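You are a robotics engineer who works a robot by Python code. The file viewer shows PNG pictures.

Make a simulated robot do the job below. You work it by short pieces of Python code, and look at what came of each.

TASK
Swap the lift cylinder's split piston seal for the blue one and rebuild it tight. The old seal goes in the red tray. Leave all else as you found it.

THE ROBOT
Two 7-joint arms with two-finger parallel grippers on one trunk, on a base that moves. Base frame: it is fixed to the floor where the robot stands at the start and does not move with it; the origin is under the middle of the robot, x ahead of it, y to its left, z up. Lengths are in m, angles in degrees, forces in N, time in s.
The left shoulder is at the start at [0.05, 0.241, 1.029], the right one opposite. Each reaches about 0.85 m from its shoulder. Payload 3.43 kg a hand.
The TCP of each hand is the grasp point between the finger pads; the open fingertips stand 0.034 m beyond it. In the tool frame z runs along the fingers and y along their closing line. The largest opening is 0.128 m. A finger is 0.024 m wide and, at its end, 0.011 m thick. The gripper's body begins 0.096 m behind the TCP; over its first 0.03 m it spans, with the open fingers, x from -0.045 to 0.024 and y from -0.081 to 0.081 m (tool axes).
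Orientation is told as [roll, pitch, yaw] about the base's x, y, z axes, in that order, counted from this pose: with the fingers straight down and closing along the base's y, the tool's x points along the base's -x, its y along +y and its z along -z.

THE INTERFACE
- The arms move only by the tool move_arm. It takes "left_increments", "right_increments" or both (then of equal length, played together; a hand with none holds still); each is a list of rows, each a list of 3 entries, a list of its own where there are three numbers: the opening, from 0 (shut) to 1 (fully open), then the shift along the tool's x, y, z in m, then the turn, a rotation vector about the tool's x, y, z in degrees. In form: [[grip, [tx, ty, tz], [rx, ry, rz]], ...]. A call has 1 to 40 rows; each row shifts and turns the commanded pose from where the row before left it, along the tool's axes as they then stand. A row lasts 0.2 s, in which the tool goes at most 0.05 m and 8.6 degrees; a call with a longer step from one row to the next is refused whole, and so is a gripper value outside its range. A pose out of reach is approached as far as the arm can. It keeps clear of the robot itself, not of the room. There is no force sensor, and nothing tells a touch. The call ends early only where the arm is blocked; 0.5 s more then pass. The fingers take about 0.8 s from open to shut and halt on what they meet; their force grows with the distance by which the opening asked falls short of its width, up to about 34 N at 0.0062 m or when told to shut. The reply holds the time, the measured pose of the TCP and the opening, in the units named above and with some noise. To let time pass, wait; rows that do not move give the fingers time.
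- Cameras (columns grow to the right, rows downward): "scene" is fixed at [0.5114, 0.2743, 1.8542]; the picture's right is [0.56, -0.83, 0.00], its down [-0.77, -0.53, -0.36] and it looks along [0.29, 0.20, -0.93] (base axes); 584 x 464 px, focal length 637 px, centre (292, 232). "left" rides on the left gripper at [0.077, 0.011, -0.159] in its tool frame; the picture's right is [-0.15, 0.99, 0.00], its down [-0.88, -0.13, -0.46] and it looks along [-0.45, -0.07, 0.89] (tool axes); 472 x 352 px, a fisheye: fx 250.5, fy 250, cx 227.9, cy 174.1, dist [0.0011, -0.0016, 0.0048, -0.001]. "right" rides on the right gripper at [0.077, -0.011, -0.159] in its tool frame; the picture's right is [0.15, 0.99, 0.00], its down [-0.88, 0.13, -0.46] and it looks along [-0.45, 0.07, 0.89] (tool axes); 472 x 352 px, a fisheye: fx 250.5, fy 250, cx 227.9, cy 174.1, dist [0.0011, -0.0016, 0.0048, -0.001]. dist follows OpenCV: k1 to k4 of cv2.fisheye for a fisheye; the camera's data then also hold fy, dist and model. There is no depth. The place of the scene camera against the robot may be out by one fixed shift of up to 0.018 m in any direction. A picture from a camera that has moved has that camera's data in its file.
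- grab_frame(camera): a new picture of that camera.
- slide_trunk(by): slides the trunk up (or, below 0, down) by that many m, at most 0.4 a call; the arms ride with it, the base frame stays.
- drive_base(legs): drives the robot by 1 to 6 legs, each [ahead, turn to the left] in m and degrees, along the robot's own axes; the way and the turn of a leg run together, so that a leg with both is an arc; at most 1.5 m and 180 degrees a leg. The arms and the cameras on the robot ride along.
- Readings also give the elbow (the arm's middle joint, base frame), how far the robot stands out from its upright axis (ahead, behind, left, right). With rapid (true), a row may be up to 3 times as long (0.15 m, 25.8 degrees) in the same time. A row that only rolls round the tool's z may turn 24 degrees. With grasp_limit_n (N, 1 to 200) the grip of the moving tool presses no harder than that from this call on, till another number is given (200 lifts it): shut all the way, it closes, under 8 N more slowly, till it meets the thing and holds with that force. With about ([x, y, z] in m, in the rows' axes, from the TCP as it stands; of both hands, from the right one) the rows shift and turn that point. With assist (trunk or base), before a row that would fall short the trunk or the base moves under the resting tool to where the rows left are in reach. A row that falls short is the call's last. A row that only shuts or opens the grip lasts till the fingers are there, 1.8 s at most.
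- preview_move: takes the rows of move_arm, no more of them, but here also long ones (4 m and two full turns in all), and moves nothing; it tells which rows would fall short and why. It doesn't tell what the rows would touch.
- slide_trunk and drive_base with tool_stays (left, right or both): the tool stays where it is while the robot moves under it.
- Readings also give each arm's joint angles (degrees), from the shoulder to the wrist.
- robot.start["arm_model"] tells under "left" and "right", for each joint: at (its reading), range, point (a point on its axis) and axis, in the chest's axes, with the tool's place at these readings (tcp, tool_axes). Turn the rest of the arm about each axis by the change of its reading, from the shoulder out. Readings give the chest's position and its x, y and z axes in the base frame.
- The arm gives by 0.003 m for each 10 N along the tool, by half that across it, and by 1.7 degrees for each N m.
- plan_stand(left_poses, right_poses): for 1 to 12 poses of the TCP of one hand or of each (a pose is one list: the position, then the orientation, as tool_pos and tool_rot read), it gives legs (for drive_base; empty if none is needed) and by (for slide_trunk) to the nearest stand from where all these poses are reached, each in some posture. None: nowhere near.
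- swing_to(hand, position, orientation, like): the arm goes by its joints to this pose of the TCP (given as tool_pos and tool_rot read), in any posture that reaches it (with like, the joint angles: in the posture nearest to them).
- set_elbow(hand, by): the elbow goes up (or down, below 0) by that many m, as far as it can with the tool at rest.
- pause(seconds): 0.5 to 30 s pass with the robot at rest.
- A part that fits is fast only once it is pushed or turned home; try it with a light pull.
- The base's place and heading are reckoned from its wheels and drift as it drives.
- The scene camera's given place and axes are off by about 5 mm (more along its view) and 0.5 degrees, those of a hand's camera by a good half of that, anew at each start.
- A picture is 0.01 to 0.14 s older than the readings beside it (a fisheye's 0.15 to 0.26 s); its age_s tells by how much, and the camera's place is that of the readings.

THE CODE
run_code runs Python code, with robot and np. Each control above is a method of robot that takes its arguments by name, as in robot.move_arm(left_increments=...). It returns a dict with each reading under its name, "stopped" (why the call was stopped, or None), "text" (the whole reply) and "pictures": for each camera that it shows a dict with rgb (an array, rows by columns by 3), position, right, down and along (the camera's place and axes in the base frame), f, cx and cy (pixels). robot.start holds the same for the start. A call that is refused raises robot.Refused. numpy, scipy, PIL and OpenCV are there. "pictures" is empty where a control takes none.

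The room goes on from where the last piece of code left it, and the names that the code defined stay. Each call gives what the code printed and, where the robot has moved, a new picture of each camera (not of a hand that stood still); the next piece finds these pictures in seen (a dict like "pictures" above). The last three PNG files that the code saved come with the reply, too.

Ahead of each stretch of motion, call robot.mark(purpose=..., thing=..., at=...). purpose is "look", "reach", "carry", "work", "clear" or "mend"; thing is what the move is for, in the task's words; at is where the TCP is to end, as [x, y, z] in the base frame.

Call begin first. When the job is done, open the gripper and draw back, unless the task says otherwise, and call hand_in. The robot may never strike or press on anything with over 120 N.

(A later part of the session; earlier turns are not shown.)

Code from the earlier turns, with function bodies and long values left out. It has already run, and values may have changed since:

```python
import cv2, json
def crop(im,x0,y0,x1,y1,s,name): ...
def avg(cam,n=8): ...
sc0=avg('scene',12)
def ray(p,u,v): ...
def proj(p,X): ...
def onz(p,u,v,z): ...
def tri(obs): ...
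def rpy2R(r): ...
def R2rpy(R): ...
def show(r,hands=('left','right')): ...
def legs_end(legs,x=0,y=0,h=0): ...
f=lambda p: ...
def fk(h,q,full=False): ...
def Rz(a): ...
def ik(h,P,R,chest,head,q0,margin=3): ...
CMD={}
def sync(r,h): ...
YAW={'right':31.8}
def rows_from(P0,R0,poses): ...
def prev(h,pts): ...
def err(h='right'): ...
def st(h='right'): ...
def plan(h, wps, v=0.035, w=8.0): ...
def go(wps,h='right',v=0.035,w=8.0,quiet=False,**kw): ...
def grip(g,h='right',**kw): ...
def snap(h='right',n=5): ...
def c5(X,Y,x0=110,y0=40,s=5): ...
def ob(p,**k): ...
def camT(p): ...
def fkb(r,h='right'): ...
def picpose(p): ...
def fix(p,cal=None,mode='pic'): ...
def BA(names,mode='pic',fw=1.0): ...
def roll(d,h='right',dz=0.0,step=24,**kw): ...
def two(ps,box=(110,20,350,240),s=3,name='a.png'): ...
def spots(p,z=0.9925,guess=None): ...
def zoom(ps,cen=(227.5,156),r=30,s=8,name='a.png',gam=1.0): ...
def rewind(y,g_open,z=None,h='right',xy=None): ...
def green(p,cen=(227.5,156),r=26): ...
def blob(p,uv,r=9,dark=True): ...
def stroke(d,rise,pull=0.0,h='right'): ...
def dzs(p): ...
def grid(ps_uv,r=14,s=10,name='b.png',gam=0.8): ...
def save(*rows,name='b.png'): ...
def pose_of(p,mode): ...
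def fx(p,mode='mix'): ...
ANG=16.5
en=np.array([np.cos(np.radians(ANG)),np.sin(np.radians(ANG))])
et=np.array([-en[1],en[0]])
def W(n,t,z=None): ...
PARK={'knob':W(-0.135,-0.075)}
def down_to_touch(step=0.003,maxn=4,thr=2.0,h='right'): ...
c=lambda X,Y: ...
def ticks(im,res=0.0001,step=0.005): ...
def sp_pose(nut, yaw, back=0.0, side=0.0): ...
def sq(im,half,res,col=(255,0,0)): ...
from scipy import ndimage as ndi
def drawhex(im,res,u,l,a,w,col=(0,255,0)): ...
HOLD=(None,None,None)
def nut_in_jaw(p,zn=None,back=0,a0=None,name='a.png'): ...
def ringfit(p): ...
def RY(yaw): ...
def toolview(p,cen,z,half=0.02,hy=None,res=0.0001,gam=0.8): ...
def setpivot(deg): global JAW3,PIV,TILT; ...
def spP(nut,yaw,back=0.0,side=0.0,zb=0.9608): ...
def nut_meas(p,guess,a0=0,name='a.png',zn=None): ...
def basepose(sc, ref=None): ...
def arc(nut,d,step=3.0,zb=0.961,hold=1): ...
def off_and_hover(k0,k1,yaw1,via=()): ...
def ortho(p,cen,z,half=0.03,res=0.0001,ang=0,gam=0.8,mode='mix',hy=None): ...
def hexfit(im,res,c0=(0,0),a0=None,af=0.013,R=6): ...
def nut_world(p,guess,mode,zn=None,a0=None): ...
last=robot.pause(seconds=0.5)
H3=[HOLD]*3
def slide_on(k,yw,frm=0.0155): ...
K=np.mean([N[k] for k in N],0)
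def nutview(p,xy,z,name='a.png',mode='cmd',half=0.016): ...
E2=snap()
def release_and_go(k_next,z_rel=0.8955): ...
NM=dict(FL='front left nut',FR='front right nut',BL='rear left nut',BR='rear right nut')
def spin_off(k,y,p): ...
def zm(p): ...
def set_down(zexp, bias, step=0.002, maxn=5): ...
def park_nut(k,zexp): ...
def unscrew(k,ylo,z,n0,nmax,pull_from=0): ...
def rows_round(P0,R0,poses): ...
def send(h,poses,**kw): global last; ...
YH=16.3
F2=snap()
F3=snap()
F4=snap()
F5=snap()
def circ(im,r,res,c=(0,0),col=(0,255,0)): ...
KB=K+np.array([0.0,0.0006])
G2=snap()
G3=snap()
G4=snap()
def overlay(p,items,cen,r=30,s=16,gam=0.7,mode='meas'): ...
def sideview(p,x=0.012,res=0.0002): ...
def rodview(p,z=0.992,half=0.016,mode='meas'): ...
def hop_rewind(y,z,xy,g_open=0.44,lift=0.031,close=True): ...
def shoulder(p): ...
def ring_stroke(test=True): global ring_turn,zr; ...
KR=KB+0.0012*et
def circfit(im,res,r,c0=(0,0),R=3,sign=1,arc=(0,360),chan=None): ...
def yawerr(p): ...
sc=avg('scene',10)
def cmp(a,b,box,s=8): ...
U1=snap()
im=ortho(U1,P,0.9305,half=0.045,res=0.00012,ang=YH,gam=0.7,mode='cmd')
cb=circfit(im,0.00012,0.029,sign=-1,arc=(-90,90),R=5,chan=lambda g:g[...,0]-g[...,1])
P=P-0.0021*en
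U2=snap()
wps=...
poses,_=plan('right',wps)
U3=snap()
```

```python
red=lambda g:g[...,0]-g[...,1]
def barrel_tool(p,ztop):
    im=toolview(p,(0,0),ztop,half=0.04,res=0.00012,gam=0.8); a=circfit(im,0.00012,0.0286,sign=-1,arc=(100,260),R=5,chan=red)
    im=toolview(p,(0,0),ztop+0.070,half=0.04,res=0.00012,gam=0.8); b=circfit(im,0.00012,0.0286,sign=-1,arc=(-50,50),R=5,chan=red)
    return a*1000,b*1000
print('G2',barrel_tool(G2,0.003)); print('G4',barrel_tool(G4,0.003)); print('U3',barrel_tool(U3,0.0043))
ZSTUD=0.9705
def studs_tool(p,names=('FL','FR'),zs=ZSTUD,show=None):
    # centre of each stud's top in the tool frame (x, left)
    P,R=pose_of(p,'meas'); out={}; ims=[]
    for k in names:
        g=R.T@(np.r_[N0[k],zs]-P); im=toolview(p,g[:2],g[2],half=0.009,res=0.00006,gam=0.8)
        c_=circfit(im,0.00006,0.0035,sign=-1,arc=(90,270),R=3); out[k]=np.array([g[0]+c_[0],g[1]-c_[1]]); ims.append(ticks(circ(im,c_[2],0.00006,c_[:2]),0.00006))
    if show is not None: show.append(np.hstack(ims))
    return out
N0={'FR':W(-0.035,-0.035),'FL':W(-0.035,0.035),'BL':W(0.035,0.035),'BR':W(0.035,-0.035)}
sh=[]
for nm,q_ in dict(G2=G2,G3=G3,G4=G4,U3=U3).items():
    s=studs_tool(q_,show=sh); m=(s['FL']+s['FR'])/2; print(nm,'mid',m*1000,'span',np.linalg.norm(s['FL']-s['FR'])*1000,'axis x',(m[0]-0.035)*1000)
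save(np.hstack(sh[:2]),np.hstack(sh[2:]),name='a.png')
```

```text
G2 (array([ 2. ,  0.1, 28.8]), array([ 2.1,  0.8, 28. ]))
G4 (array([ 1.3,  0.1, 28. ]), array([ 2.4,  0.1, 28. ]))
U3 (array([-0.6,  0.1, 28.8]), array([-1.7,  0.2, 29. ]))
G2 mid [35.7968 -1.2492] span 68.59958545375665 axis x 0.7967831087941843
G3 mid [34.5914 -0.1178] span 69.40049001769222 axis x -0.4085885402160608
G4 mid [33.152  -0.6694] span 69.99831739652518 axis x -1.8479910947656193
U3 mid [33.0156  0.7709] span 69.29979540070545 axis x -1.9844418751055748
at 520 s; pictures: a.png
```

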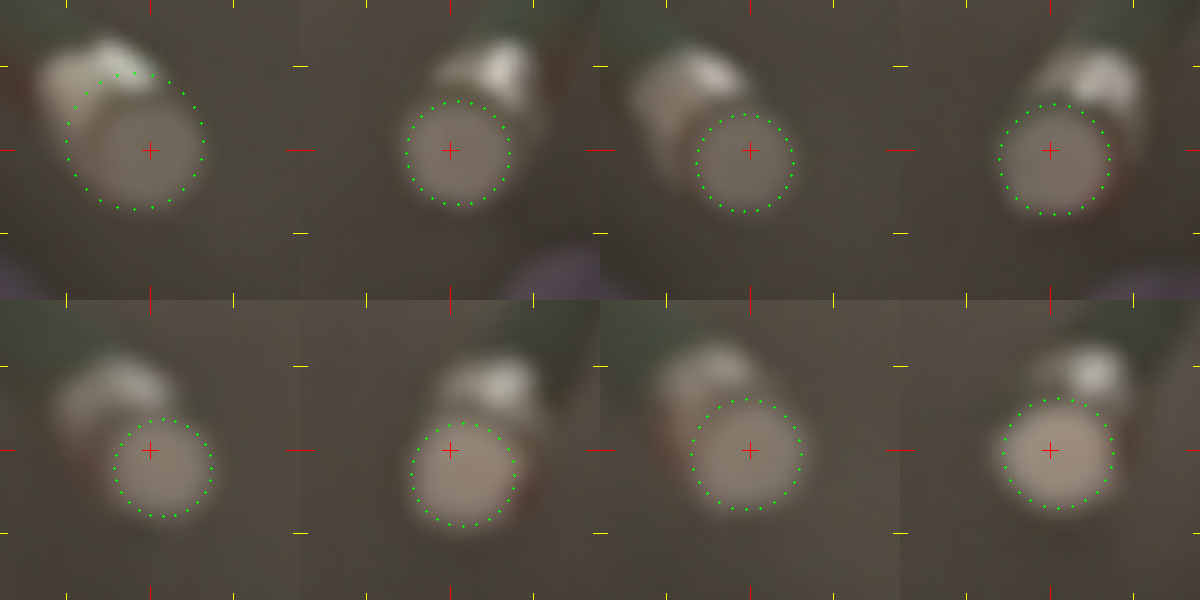

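```python
KB2=KB-0.0016*en+0.0008*et
robot.mark(purpose='work',thing='red barrel',at=[*KB2,0.950])
go([([*KB2,0.98],YH,0,0.005),([*KB2,0.9715],YH,0,0.002),HOLD]); p=snap(n=2); print(zm(p))
```

```text
t 521.6 cmd [0.8168 0.4706 0.9715] 16.3 err mm [-0.2 -0.3  1.4] deg [0.1  0.03 0.22] w 0.0578 q [90.2, 48.5, -90.2, 88.7, -89.9, 89.9, -107.0]
0.9733217672919943
at 522 s; pictures: scene, right
```

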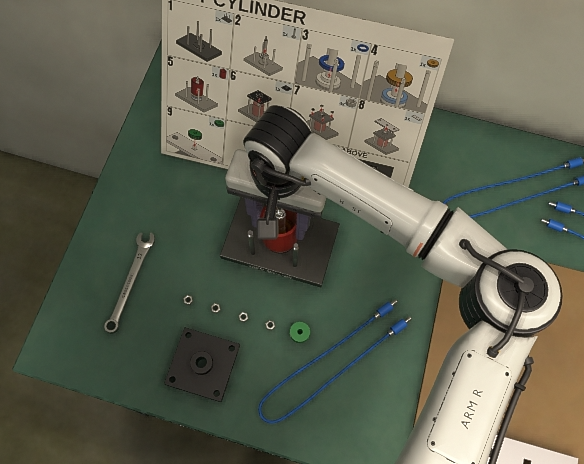

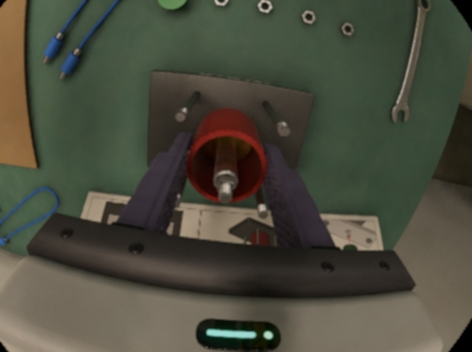

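```python
for z in (0.962,0.954,0.9495,0.9455):
    go([([*KB2,z],YH,0,0.002),HOLD],quiet=True); p=snap(n=2); print(z,round(zm(p),4))
    if zm(p)-z>0.008: break
go(H3,quiet=True); U4=snap(); print(zm(U4),'G2',zm(G2),'grip diff',zm(U2)-0.9335)
save(np.hstack([ticks(toolview(q_,(0.012,0),0.003,half=0.045,hy=0.055,res=0.00014,gam=0.6),0.00014) for q_ in (G2,U4)]),name='a.png')
```

```text
0.962 0.9622
0.954 0.9556
0.9495 0.9524
0.9455 0.9524
0.9523670763571735 G2 0.9520208144616502 grip diff 0.0012880685899121502
at 527 s; pictures: scene, right, a.png
```

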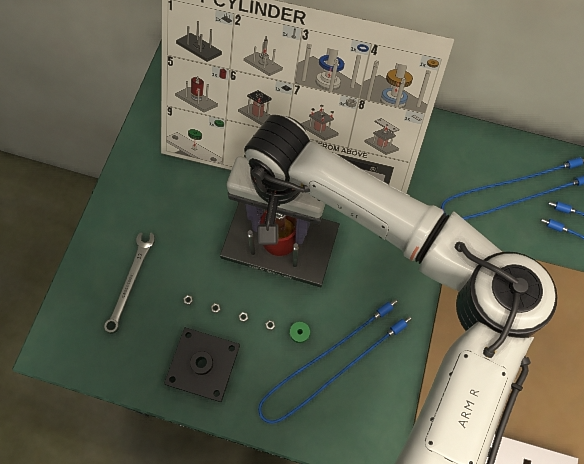

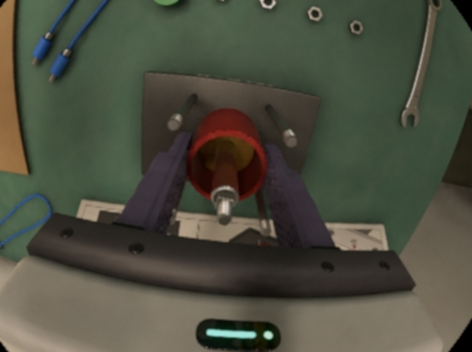

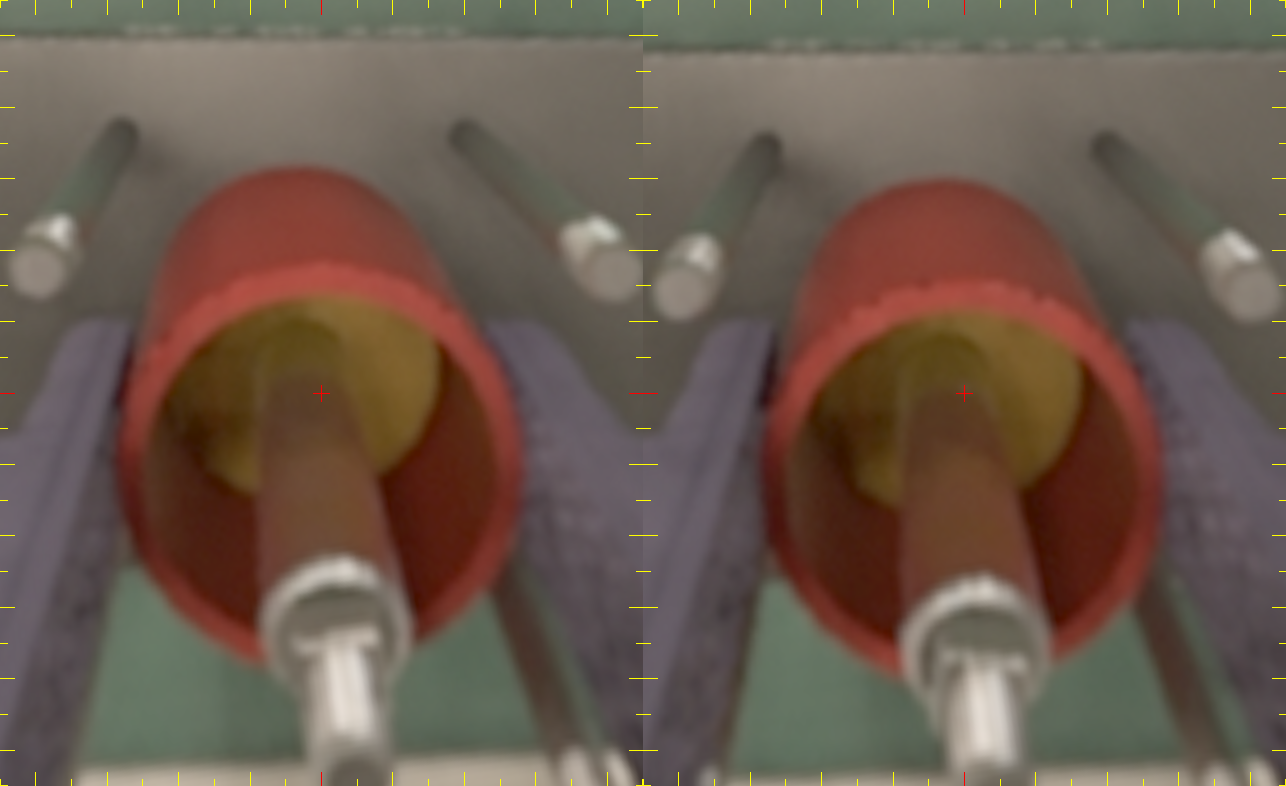

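```python
robot.mark(purpose='clear',thing='red barrel',at=[*KB,1.045])
go([([*KB2,0.9505],YH,0)],quiet=True); send('right',[(CMD['right'][0],CMD['right'][1],0.58)])
P=PARK['head']
go([([*KB2,0.99],YH,0.58,0.022),([*KB2,1.045],YH,0.62)],quiet=True)
robot.mark(purpose='reach',thing='cylinder head',at=[*P,0.897])
go([(W(-0.08,0.02,1.05),YH,0.75),(W(-0.19,0.047,0.99),YH,0.86),([*P,0.945],YH,0.86),([*P,0.92],YH,0.86,0.013)]+H3)
V1=snap(); print(dzs(V1))
def holes(p,cen,z,ang,mode='cmd',show=None):
    out=[];ims=[]
    a=np.radians(ang); u=np.array([np.cos(a),np.sin(a)]); l=np.array([-u[1],u[0]])
    for su,sl in ((-1,-1),(-1,1),(1,1),(1,-1)):
        g=np.array(cen[:2])+0.035*su*u+0.035*sl*l; im=ortho(p,g,z,half=0.01,res=0.00008,ang=ang,gam=0.6,mode=mode)
        c_=circfit(im,0.00008,0.0046,sign=1,R=4.5); out.append(g+c_[0]*u+c_[1]*l); ims.append(circ(im,c_[2],0.00008,c_[:2]))
    if show is not None: show.append(np.hstack(ims))
    out=np.array(out); e=(out[2]+out[3]-out[0]-out[1])/2; f=(out[1]+out[2]-out[0]-out[3])/2
    return out.mean(0),(np.degrees(np.arctan2(e[1],e[0]))+np.degrees(np.arctan2(f[1],f[0]))-90)/2,np.linalg.norm(e),np.linalg.norm(f)
sh=[]; hc=holes(V1,P,0.8725-np.mean(dzs(V1))/1000,YH,show=sh); print(hc,(hc[0]-P)*1000)
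save(sh[0],ticks(sq(ortho(V1,P,0.8725-np.mean(dzs(V1))/1000,half=0.06,res=0.00018,ang=YH,gam=0.6,mode='cmd'),0.0445,0.00018),0.00018),name='a.png')
```

```text
t 532.3 cmd [0.5872 0.4585 0.92  ] 16.3 err mm [ 0.2 -1.6  0.8] deg [ 0.28 -0.23  0.42] w 0.1097 q [85.4, 37.4, -95.5, 122.1, -97.8, 84.9, -62.2]
(np.float64(0.7999999999982466), np.float64(1.2762690593191017))
(array([0.5873, 0.4613]), np.float64(16.09264825510158), np.float64(0.06905088703268054), np.float64(0.06915016268961337)) [0.137  2.8271]
at 532 s; pictures: scene, right, a.png
```

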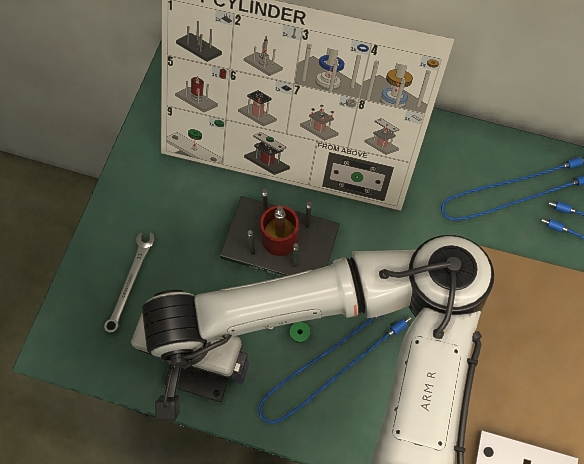

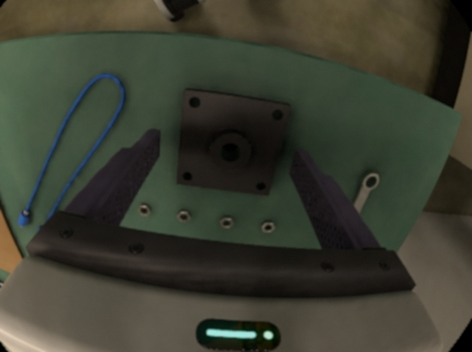

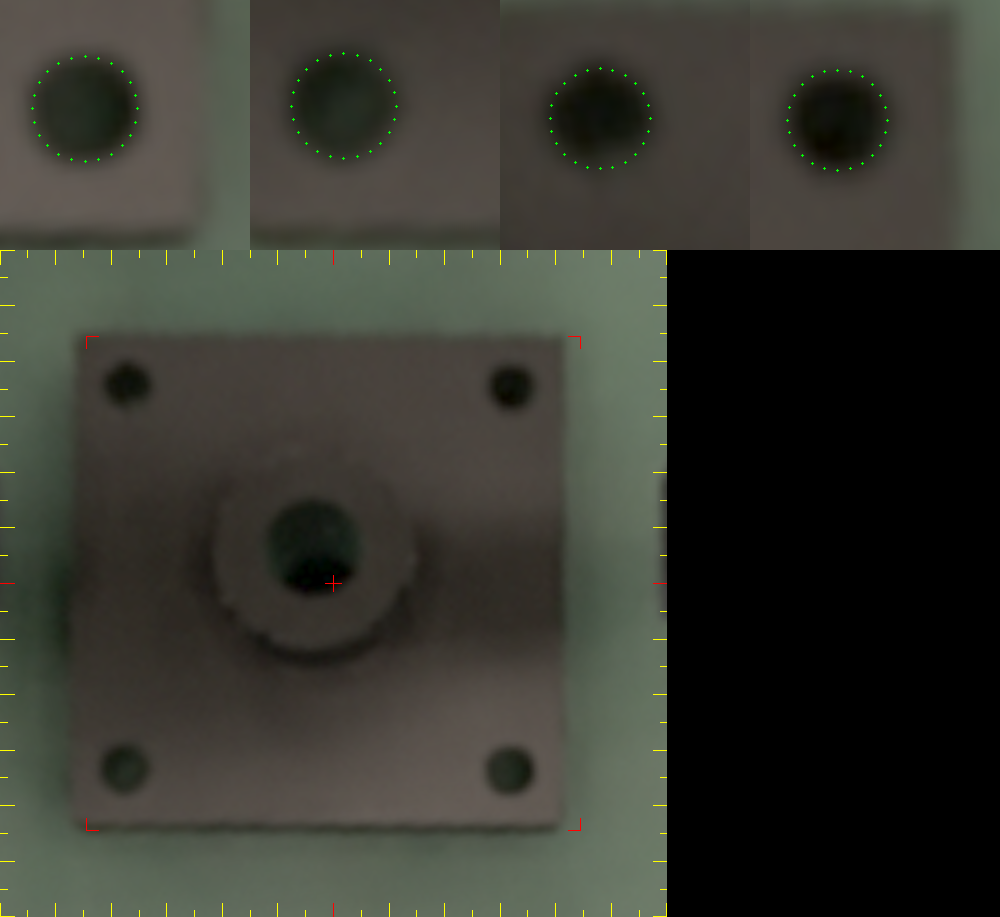

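```python
P=hc[0]-0.0005*en
go([([*P,0.896],16.1,0.82,0.008),HOLD],quiet=True); grip(0); V2=snap(); print(zm(V2))
robot.mark(purpose='carry',thing='cylinder head',at=[*K,0.985])
go([([*P,0.92],16.1,0,0.024),(W(-0.19,0.045,1.01),YH,0),(W(-0.10,0.02,1.062),YH,0),([*KB,1.062],YH,0),([*KB,1.029],YH,0,0.008)]+H3)
V3=snap(); print(zm(V3),dzs(V3))
def base_edges(p,n_rng=(-0.05,-0.03),show=None):
    # base plate edges in the frame of the commanded pose, at the measured height
    q=dict(p); P,R=p['cmd']; q['cmd']=[np.r_[P[:2],zm(p)],R]; res=0.0002
    im=ortho(q,K,0.879,half=0.11,hy=0.08,res=res,ang=ANG,gam=0.7,mode='cmd'); f=im.astype(np.float32)
    g=ndi.gaussian_filter((f[...,1]-f[...,0])/(f.sum(2)+1),2); m,n=g.shape
    row=lambda nn:int(m/2-nn/res); col=lambda tt:int(n/2-tt/res)
    def edge(prof,i0):
        d=np.abs(np.gradient(prof)); i=np.argmax(d); w=d[max(i-6,0):i+7]; return i0+(w*np.arange(max(i-6,0),max(i-6,0)+len(w))).sum()/w.sum()
    band=g[row(n_rng[1]):row(n_rng[0])].mean(0)
    tl=(n/2-.5-edge(band[col(0.094):col(0.074)],col(0.094)))*res; tr=(n/2-.5-edge(band[col(-0.074):col(-0.094)],col(-0.074)))*res
    fr=[(m/2-.5-edge(g[row(-0.046):row(-0.066),col(t+0.012):col(t-0.012)].mean(1),row(-0.046)))*res for t in (0.06,-0.06)]
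    if show is not None: show.append(im)
    d=P[:2]-K; return dict(t=round(((tl+tr)/2-d@et)*1000,2),n=round((np.mean(fr)-d@en)*1000,2),w=round((tl-tr)*1000,1),yaw=round(np.degrees((fr[1]-fr[0])/0.12),2))
sh=[]
for nm,q_ in dict(F2=F2,F3=F3,F4=F4,F5=F5,V3=V3).items():
    hh=holes(q_,q_['cmd'][0],q_['cmd'][0][2]-(0.0245 if nm!='V3' else zm(V2)-0.8725),YH) if nm in('F5','V3') else None
    print(nm,round(zm(q_),4),base_edges(q_,show=sh), None if hh is None else (np.round([(hh[0]-q_['cmd'][0][:2])@en*1000,(hh[0]-q_['cmd'][0][:2])@et*1000],2),hh[1]))
save(sh[-1],name='b.png')
save(np.hstack([ticks(toolview(q_,(0,0),0.0245,half=0.052,res=0.00015,gam=0.6),0.00015) for q_ in (F4,V3)]),name='a.png')
```

```text
t 534.4 cmd [0.5869 0.4611 0.896 ] 16.1 err mm [-1.8 -2.2  0.7] deg [ 0.15 -0.16  0.42] w 0.0893 q [82.8, 36.1, -97.3, 120.4, -101.2, 83.1, -61.9]
0.89671083186249
t 538.3 cmd [0.8186 0.4702 1.029 ] 16.3 err mm [-1.5  0.3  2.2] deg [ 0.15 -0.16  0.22] w 0.0893 q [95.2, 48.0, -87.4, 87.7, -86.9, 96.5, -107.3]
1.0314882990443812 (np.float64(2.1999999999988695), np.float64(2.776598088761739))
F2 0.985 {'t': np.float64(0.63), 'n': np.float64(-53.75), 'w': np.float64(167.0), 'yaw': np.float64(-0.02)} None
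F3 0.9909 {'t': np.float64(0.72), 'n': np.float64(-53.85), 'w': np.float64(167.2), 'yaw': np.float64(-0.1)} None
F4 1.0127 {'t': np.float64(0.82), 'n': np.float64(-54.27), 'w': np.float64(167.8), 'yaw': np.float64(-0.11)} None
F5 1.0639 {'t': np.float64(-0.8), 'n': np.float64(-55.35), 'w': np.float64(168.2), 'yaw': np.float64(-0.0)} (array([ 1.7 , -0.43]), np.float64(16.364937902619644))
V3 1.0315 {'t': np.float64(0.28), 'n': np.float64(-54.99), 'w': np.float64(167.9), 'yaw': np.float64(-0.1)} (array([ 2.25, -0.28]), np.float64(16.23576259227667))
at 538 s; pictures: scene, right, b.png, a.png
```

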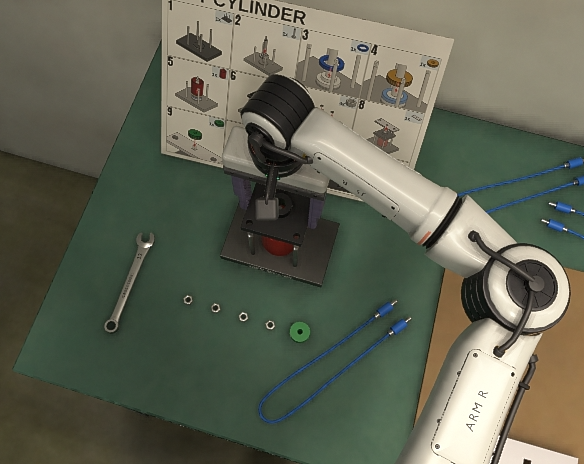

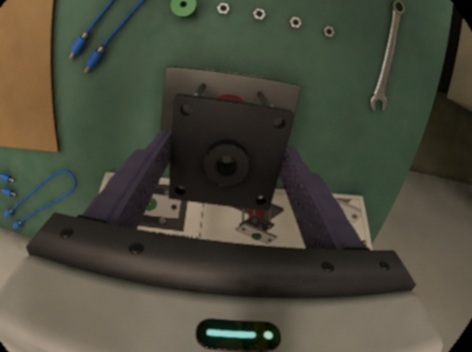

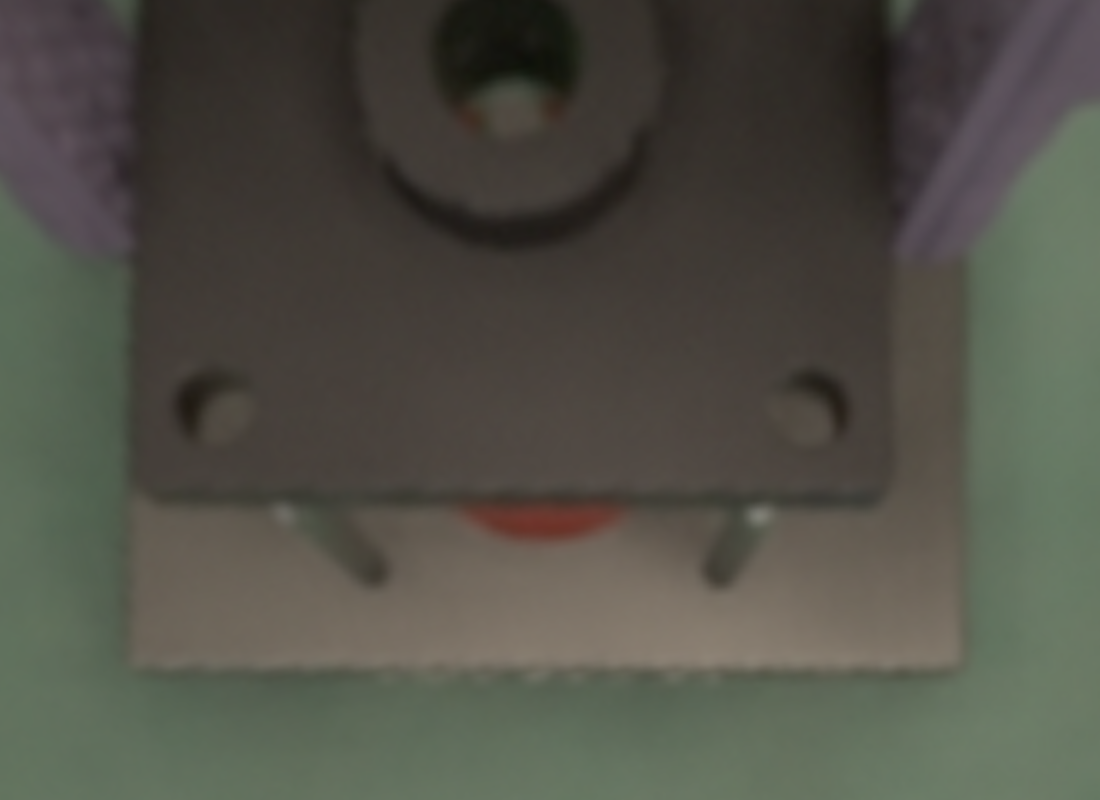

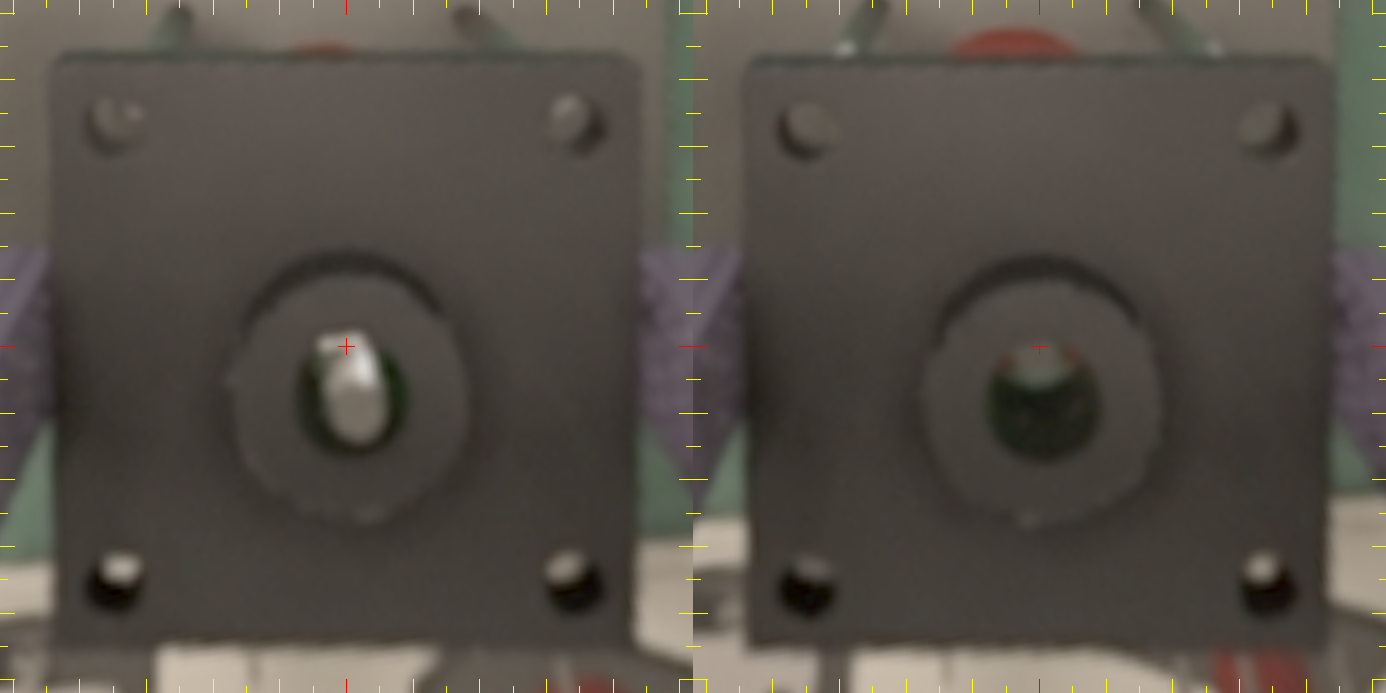

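```python
KH2=KB-0.0008*en-0.0005*et
robot.mark(purpose='work',thing='cylinder head',at=[*KH2,0.983])
for z in (1.0095,0.997,0.986,0.980):
    go([([*KH2,z],YH,0,0.003),HOLD],quiet=True); p=snap(n=2); print(z,round(zm(p),4))
    if zm(p)-z>0.0055: break
go(H3,quiet=True); V4=snap(); print(zm(V4),base_edges(V4))
save(np.hstack([ticks(toolview(q_,(0,0),0.0245,half=0.052,res=0.00015,gam=0.6),0.00015) for q_ in (F2,V4)]),name='a.png')
```

```text
1.0095 1.0123
0.997 0.9997
0.986 0.9881
0.98 0.9842
0.9841932918884808 {'t': np.float64(0.24), 'n': np.float64(-54.06), 'w': np.float64(166.8), 'yaw': np.float64(-0.0)}
at 544 s; pictures: scene, right, a.png
```

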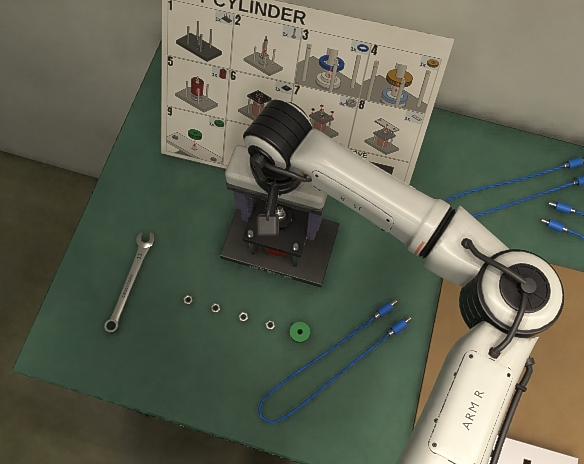

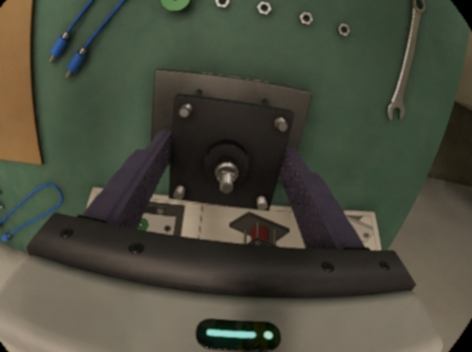

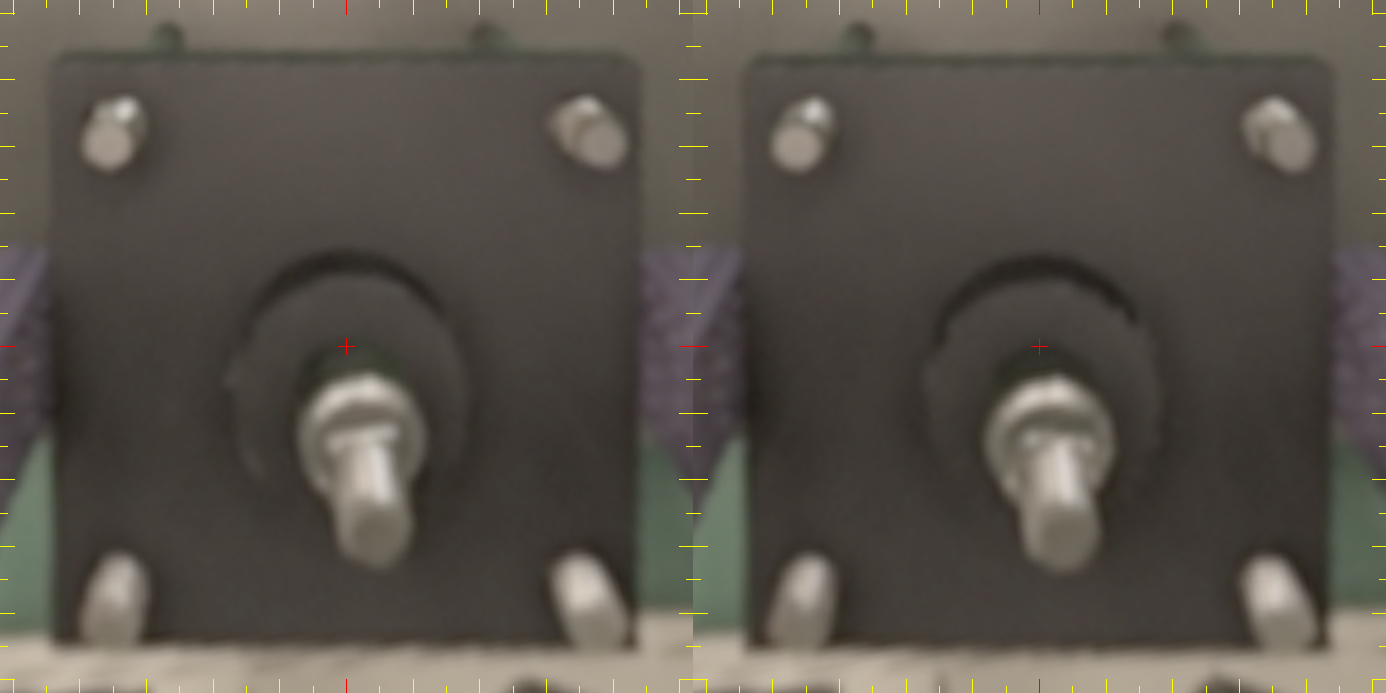

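```python
robot.mark(purpose='clear',thing='cylinder head',at=[*KH2,1.045])
go([([*KH2,0.982],YH,0)],quiet=True); send('right',[(CMD['right'][0],CMD['right'][1],0.82)])
go([([*KH2,1.0],YH,0.82,0.018),(W(-0.01,0,1.045),YH,0.8)],quiet=True)
YN=46.5
def to_parked_nut(k,via):
    P=PARK[k]
    robot.mark(purpose='reach',thing=NM[k],at=[*P,0.896])
    go(list(via)+[([*P,0.93],YN,0.22),([*P,0.909],YN,0.22,0.011)]+H3,w=16)
    p=snap(); q=dict(p); q['cmd']=[np.r_[p['cmd'][0][:2],zm(p)],p['cmd'][1]]
    im=ortho(q,P,0.8605+0.0055,half=0.018,res=0.00008,ang=YN+180,gam=0.7,mode='cmd'); u,l,a,w=hexfit(im,0.00008)
    save(ticks(drawhex(im,0.00008,u,l,a,w),0.00008),name='a.png')
    d=np.array([np.cos(np.radians(YN+180)),np.sin(np.radians(YN+180))]); xy=P+u*d+l*np.array([-d[1],d[0]])
    print('nut off',round(u*1000,1),round(l*1000,1),'angle',round((a+30)%60-30,1),'dz',np.round(dzs(p),1)); return p,xy,(a+30)%60-30
p,xy,da=to_parked_nut('FR',[(W(-0.08,-0.012,1.035),25,0.45),([*PARK['FR'],0.985],40,0.25)])
```

```text
t 549.6 cmd [0.6962 0.4073 0.909 ] 46.5 err mm [ 0.8 -1.1  1.8] deg [-0.14 -0.15  0.12] w 0.0287 q [83.9, 56.8, -95.1, 119.5, -98.0, 82.9, -114.0]
nut off 0.4 -2.4 angle -1.1 dz [1.8 2.2]
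at 550 s; pictures: scene, right, a.png
```

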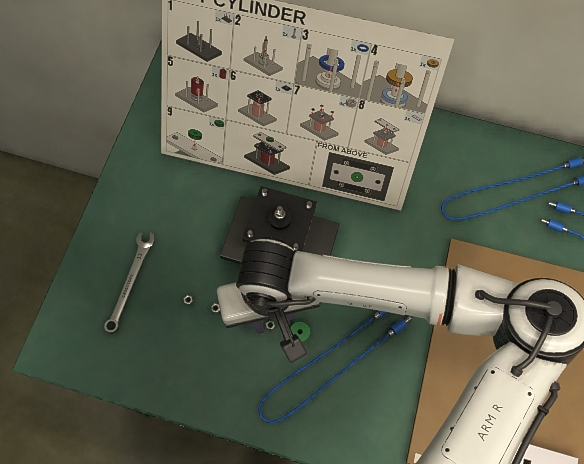

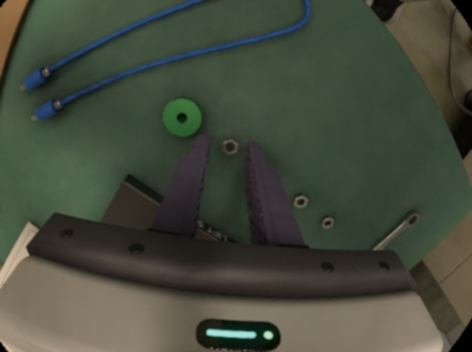

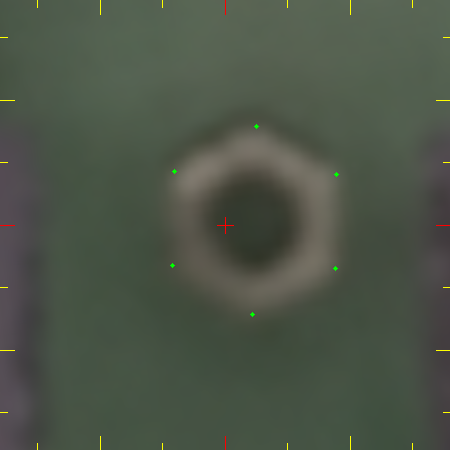

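```python
YT=60.0
def pick_and_hover(k,p,xy,da):
    bias=np.mean(dzs(p))/1000
    go([([*xy,0.8955-bias],YN+da,0.2,0.007),HOLD],quiet=True); grip(0); a=snap(n=2); zb=zm(a)-0.8605; print('nut bottom at tool z',round(zb,4))
    assert 0.011<a['w']<0.0135
    n1=N0[k]+[0.0005,0.0003]
    robot.mark(purpose='carry',thing=NM[k],at=[*n1,1.0])
    via=[([*xy,0.92],None,0,0.025),([*(xy+0.01*en),1.0],50,0)]
    if k[0]=='B': via+=[([*(n1-0.07*en+(0.012*et if k[1]=='L' else -0.012*et)),1.048],55,0),([*n1,1.048],YT,0)]
    else: via+=[([*(n1-0.025*en),1.04],57,0)]
    go(via+[([*n1,1.03],YT,0,0.012)]+H3)
    q=snap(); return q,zb
def stud_vs_nut(q,zb,name='a.png'):
    zs=zm(q)-ZSTUD; zt=zb-0.0065
    a=toolview(q,(0,0),zt,half=0.012,hy=0.016,res=0.00005,gam=0.7); c1=circfit(a,0.00005,0.0042,sign=1,R=3)
    b=toolview(q,(0,0),zs,half=0.012,hy=0.016,res=0.00005,gam=0.7)
    print('hole (x,left,r)',c1*1000,'dz',np.round(dzs(q),1))
    save(np.hstack([ticks(circ(a,c1[2],0.00005,c1[:2]),0.00005,0.001),ticks(circ(b,0.0033,0.00005,c1[:2],(255,0,255)),0.00005,0.001)]),name=name); return c1
q1,zb=pick_and_hover('FR',p,xy,da); c1=stud_vs_nut(q1,zb)
```

```text
t 551.6 cmd [0.6942 0.4087 0.8935] 45.4 err mm [-0.  -1.5  1. ] deg [ 0.07 -0.07  0.02] w 0.012 q [81.9, 55.9, -96.0, 118.8, -100.3, 81.2, -112.3]
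nut bottom at tool z 0.034
t 554.5 cmd [0.7954 0.4264 1.03  ] 60.0 err mm [-0.  -0.4 -0.3] deg [-0.01 -0.22  0.22] w 0.012 q [95.8, 56.0, -87.1, 100.0, -85.6, 96.9, -146.6]
hole (x,left,r) [0.  0.8 3.6] dz [-0.3  1.6]
at 555 s; pictures: scene, right, a.png
```

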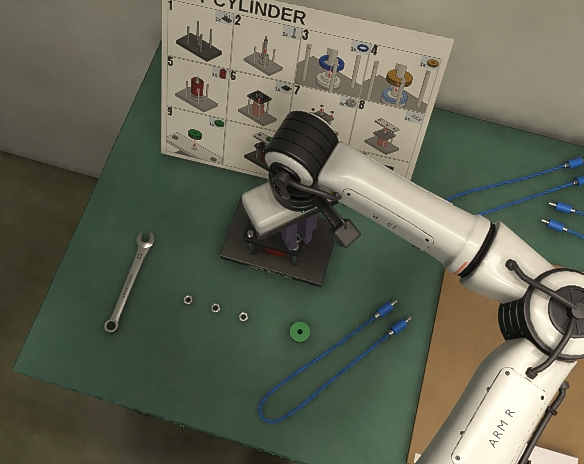

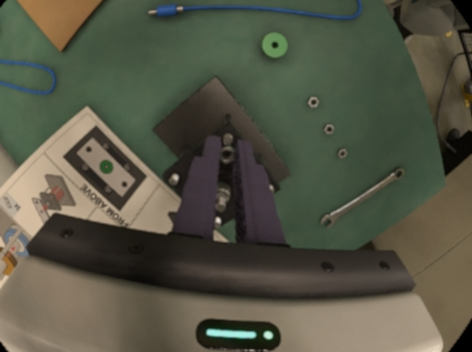

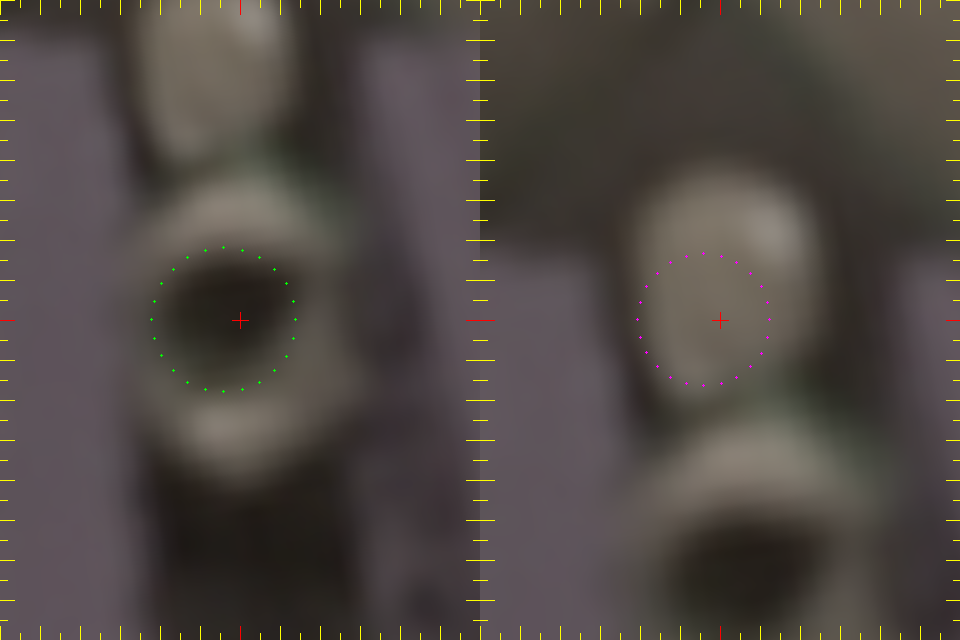

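```python
def set_on(k,dx,dy,zb,bias):
    xy=CMD['right'][0][:2]+(CMD['right'][1]@np.array([dx,dy,0]))[:2]
    robot.mark(purpose='work',thing=NM[k],at=[*xy,0.997])
    go([([*xy,0.9705+zb+0.004-bias],None,0,0.008),([*xy,0.9655+zb-0.002-bias],None,0,0.0025)]+H3)
    q=snap(); print('nut bottom',round(zm(q)-zb,4))
    save(ticks(toolview(q,(0,0),zb-0.0065,half=0.014,hy=0.016,res=0.00005,gam=0.7),0.00005,0.001),name='a.png'); return xy,q
xyF,q2=set_on('FR',0.0006,0.0004,zb,0.001)
```

```text
t 556.8 cmd [0.7948 0.4261 0.9965] 60.0 err mm [-0.4 -0.2  2.8] deg [ 0.07 -0.27  0.22] w 0.012 q [92.4, 56.6, -88.3, 101.1, -88.2, 93.3, -146.4]
nut bottom 0.9655
at 557 s; pictures: scene, right, a.png
```

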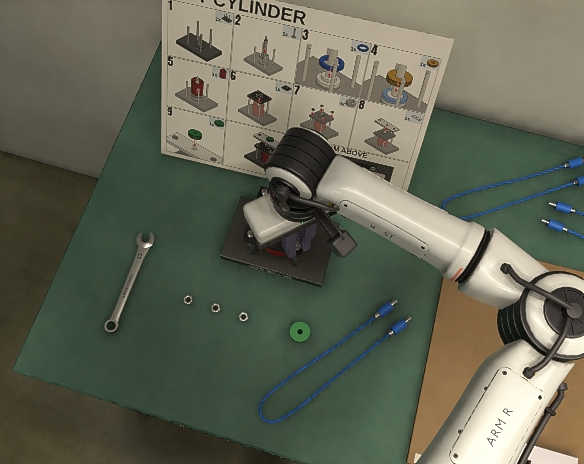

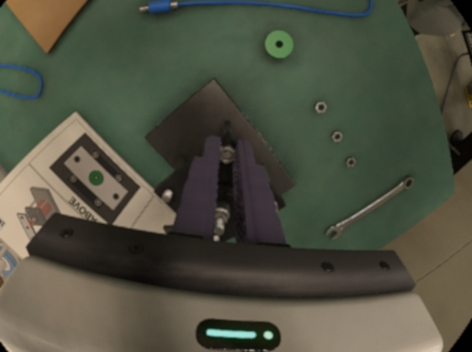

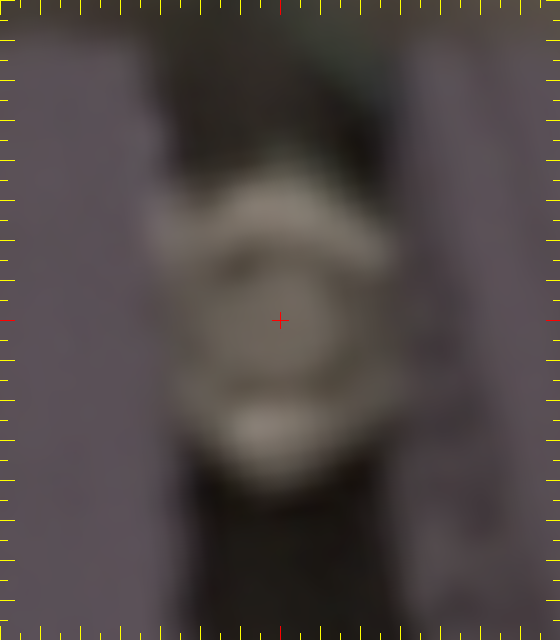

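```python
DROP=0.0011
def first_stroke(xy):
    stroke(-300,-0.0005); a=snap(n=1); za=zm(a)
    go([([*xy,CMD['right'][0][2]+0.005],None,0,0.0025),HOLD],quiet=True); b=snap(n=1); print('after stroke',round(za,4),'after pull',round(zm(b),4),'yaw err',round(yawerr(a),2))
    return zm(b)-za<0.002, za
ok,za=first_stroke(xyF); print(ok)
```

```text
after stroke 0.9984 after pull 0.9989 yaw err 0.09
True
at 561 s; pictures: scene, right
```

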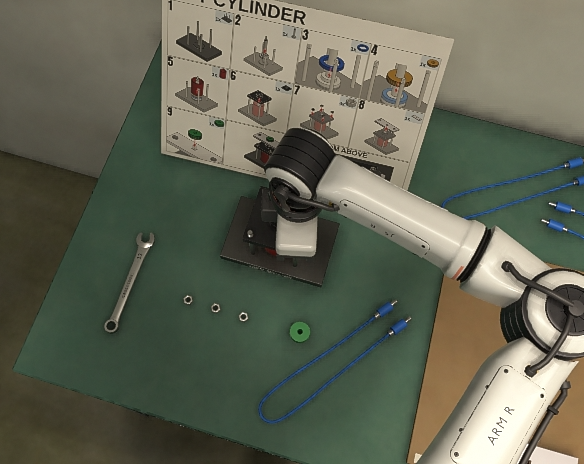

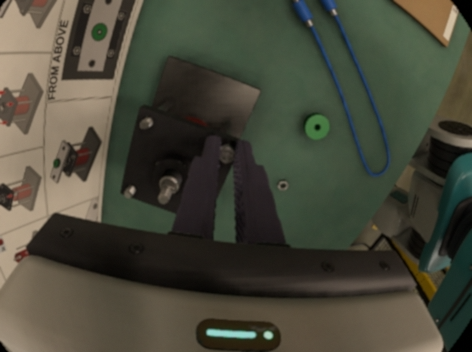

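```python
def run_down(k,xy,bias,first=200):
    zbot=0.9644; tot=300
    for i in range(3):
        rewind(YT,0.19,z=zbot+0.0352-bias); a=snap(n=1); assert 0.011<a['w']<0.0132
        bias=0.5*bias+0.5*np.mean(dzs(a))/1000
        stroke(-300,-DROP); zbot-=DROP; tot+=300; b=snap(n=1); print(tot,'z',round(zm(a),4),round(zm(b),4),'yaw err',round(yawerr(b),2),'w',b['w'])
    rewind(YT,0.19,z=zbot+0.0355-bias); a=snap(n=1); y0=yawerr(a)
    stroke(-first,-DROP*first/300); tot+=first
    while YAW['right']>-250:
        b=snap(n=1); print(tot,'z',round(zm(b),4),'yaw err',round(yawerr(b)-y0,2),'w',b['w'])
        if yawerr(b)-y0>0.45 or b['w']>0.0127: return tot,b
        stroke(-12,0); tot+=12
    return None,b
tot,b=run_down('FR',xyF,0.0012); print(tot,YAW['right'])
```

```text
t 564.5 cmd [0.7948 0.4261 0.9984] 60.0 err mm [-0.6 -1.2  2.2] deg [ 0.12 -0.19  0.42] w 0.012 q [90.8, 56.7, -86.8, 101.2, -89.0, 93.6, -146.7]
600 z 1.0003 0.9992 yaw err 0.01 w 0.012
t 571.5 cmd [0.7948 0.4261 0.9969] 60.0 err mm [-0.8 -0.3  0.1] deg [ 0.22 -0.01  0.32] w 0.012 q [91.8, 56.7, -87.6, 101.2, -88.4, 93.5, -146.4]
900 z 0.9975 0.9973 yaw err 0.08 w 0.012
t 578.3 cmd [0.7948 0.4261 0.9963] 60.0 err mm [ 0.2 -1.1  0.6] deg [ 0.17 -0.1   0.42] w 0.012 q [92.3, 56.7, -88.6, 101.2, -88.3, 92.9, -146.6]
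1200 z 0.9973 0.9974 yaw err 0.03 w 0.012
t 585.1 cmd [0.7948 0.4261 0.9956] 60.0 err mm [ 0.4 -0.2  1.9] deg [0.24 0.21 0.42] w 0.012 q [91.0, 56.6, -87.0, 100.9, -88.7, 93.5, -146.7]
1400 z 0.9966 yaw err -0.29 w 0.012
1412 z 0.9966 yaw err -0.07 w 0.012
1424 z 0.997 yaw err -0.38 w 0.012
1436 z 0.9971 yaw err -0.29 w 0.012
1448 z 0.9962 yaw err 0.02 w 0.012
1460 z 0.9961 yaw err -0.06 w 0.012
1472 z 0.9966 yaw err -0.37 w 0.012
1484 z 0.9961 yaw err -0.12 w 0.012
1496 z 0.9964 yaw err -0.33 w 0.012
1508 z 0.9962 yaw err -0.05 w 0.012
None -260.0
at 593 s; pictures: scene, right
```

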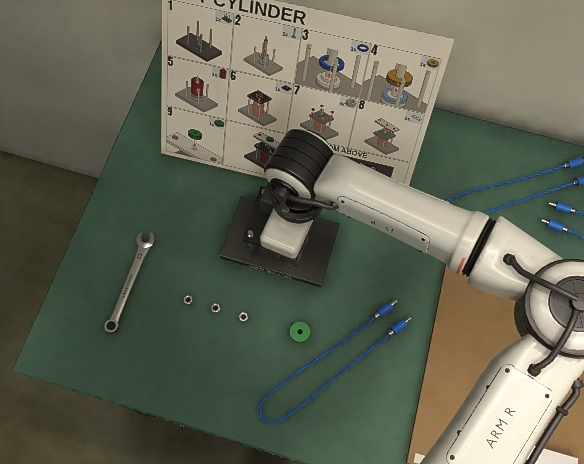

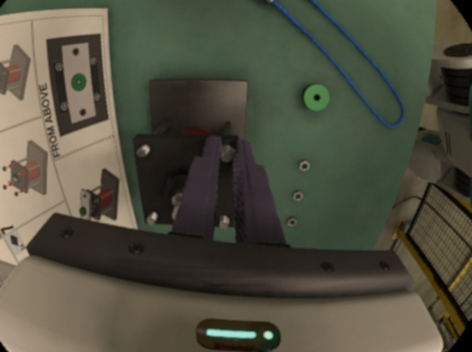

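```python
b=snap(n=3); print(yawerr(b),b['w'],zm(b))
rewind(-140,0.19,z=0.9945); a=snap(n=3); y0=yawerr(a); print(zm(a),y0); tot=1520
for i in range(8):
    stroke(-12,0); tot+=12; b=snap(n=1); print(tot,'z',round(zm(b),4),'yaw err',round(yawerr(b)-y0,2),'w',b['w'])
    if yawerr(b)-y0>0.45 or b['w']>0.0127: break
go(H3,quiet=True); b=snap()
save(np.hstack([ticks(toolview(q_,(0,0),0.028,half=0.014,hy=0.016,res=0.00006,gam=0.7),0.00006,0.001) for q_ in (E2,a,b)]),name='a.png')
```

```text
0.08827353574587168 0.012 0.9959307711383116
t 595.1 cmd [0.7948 0.4261 0.9945] -140 err mm [-0.9  0.4  2.3] deg [0.   0.   0.72] w 0.012 q [106.3, 55.5, -106.8, 100.8, -81.6, 85.1, 52.3]
0.997133599782402 0.6937626048415039
1532 z 0.9967 yaw err -0.48 w 0.012
1544 z 0.9964 yaw err -0.51 w 0.012
1556 z 0.9964 yaw err -0.28 w 0.012
1568 z 0.9967 yaw err -0.43 w 0.012
1580 z 0.996 yaw err -0.38 w 0.012
1592 z 0.9962 yaw err -0.46 w 0.012
1604 z 0.9964 yaw err -0.49 w 0.012
1616 z 0.9967 yaw err -0.4 w 0.012
at 600 s; pictures: scene, right, a.png
```

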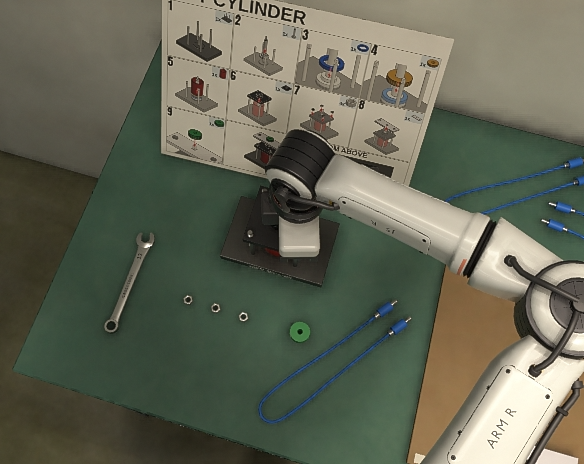

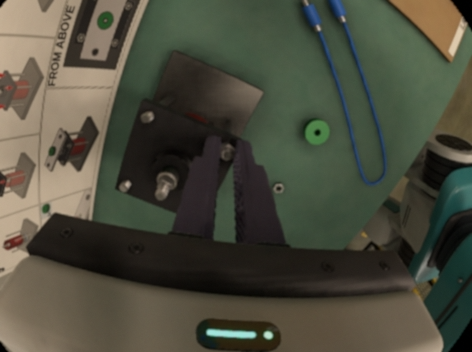

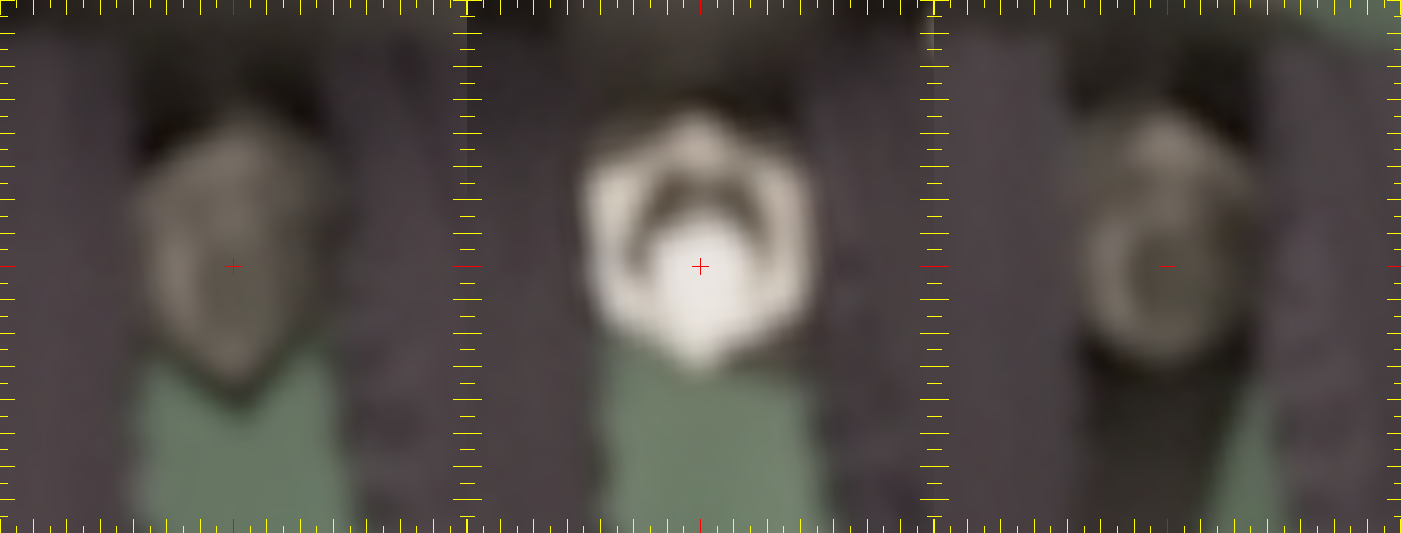

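```python
print(CMD,YAW)
st()
```

```text
{'left': [array([0.2   , 0.8511, 1.2295]), array([[-0.6534, -0.757 ,  0.    ],
       [-0.757 ,  0.6534,  0.    ],
       [ 0.    ,  0.    , -1.    ]]), 1.0], 'right': [array([0.7948, 0.4261, 0.9945]), array([[ 0.5589, -0.8292,  0.    ],
       [-0.8292, -0.5589,  0.    ],
       [ 0.    ,  0.    , -1.    ]]), 0.0]} {'right': -236}
t 600.3 cmd [0.7948 0.4261 0.9945] -236 err mm [0.  0.6 1.5] deg [ 0.47 -0.16  0.22] w 0.012 q [108.0, 55.5, -109.5, 101.4, -81.2, 83.0, 148.8]
at 600 s; pictures: none, as the robot has not moved
```

```python
p=snap()
print(p.keys())
from PIL import Image
Image.fromarray(p['rgb'].astype(np.uint8)).resize((944,704),Image.LANCZOS).save('a.png')
```

```text
dict_keys(['position', 'right', 'down', 'along', 'f', 'cx', 'cy', 'fy', 'dist', 'model', 'age_s', 'rgb', 'tcp', 'R', 'cmd', 'w'])
at 600 s; pictures: a.png
```

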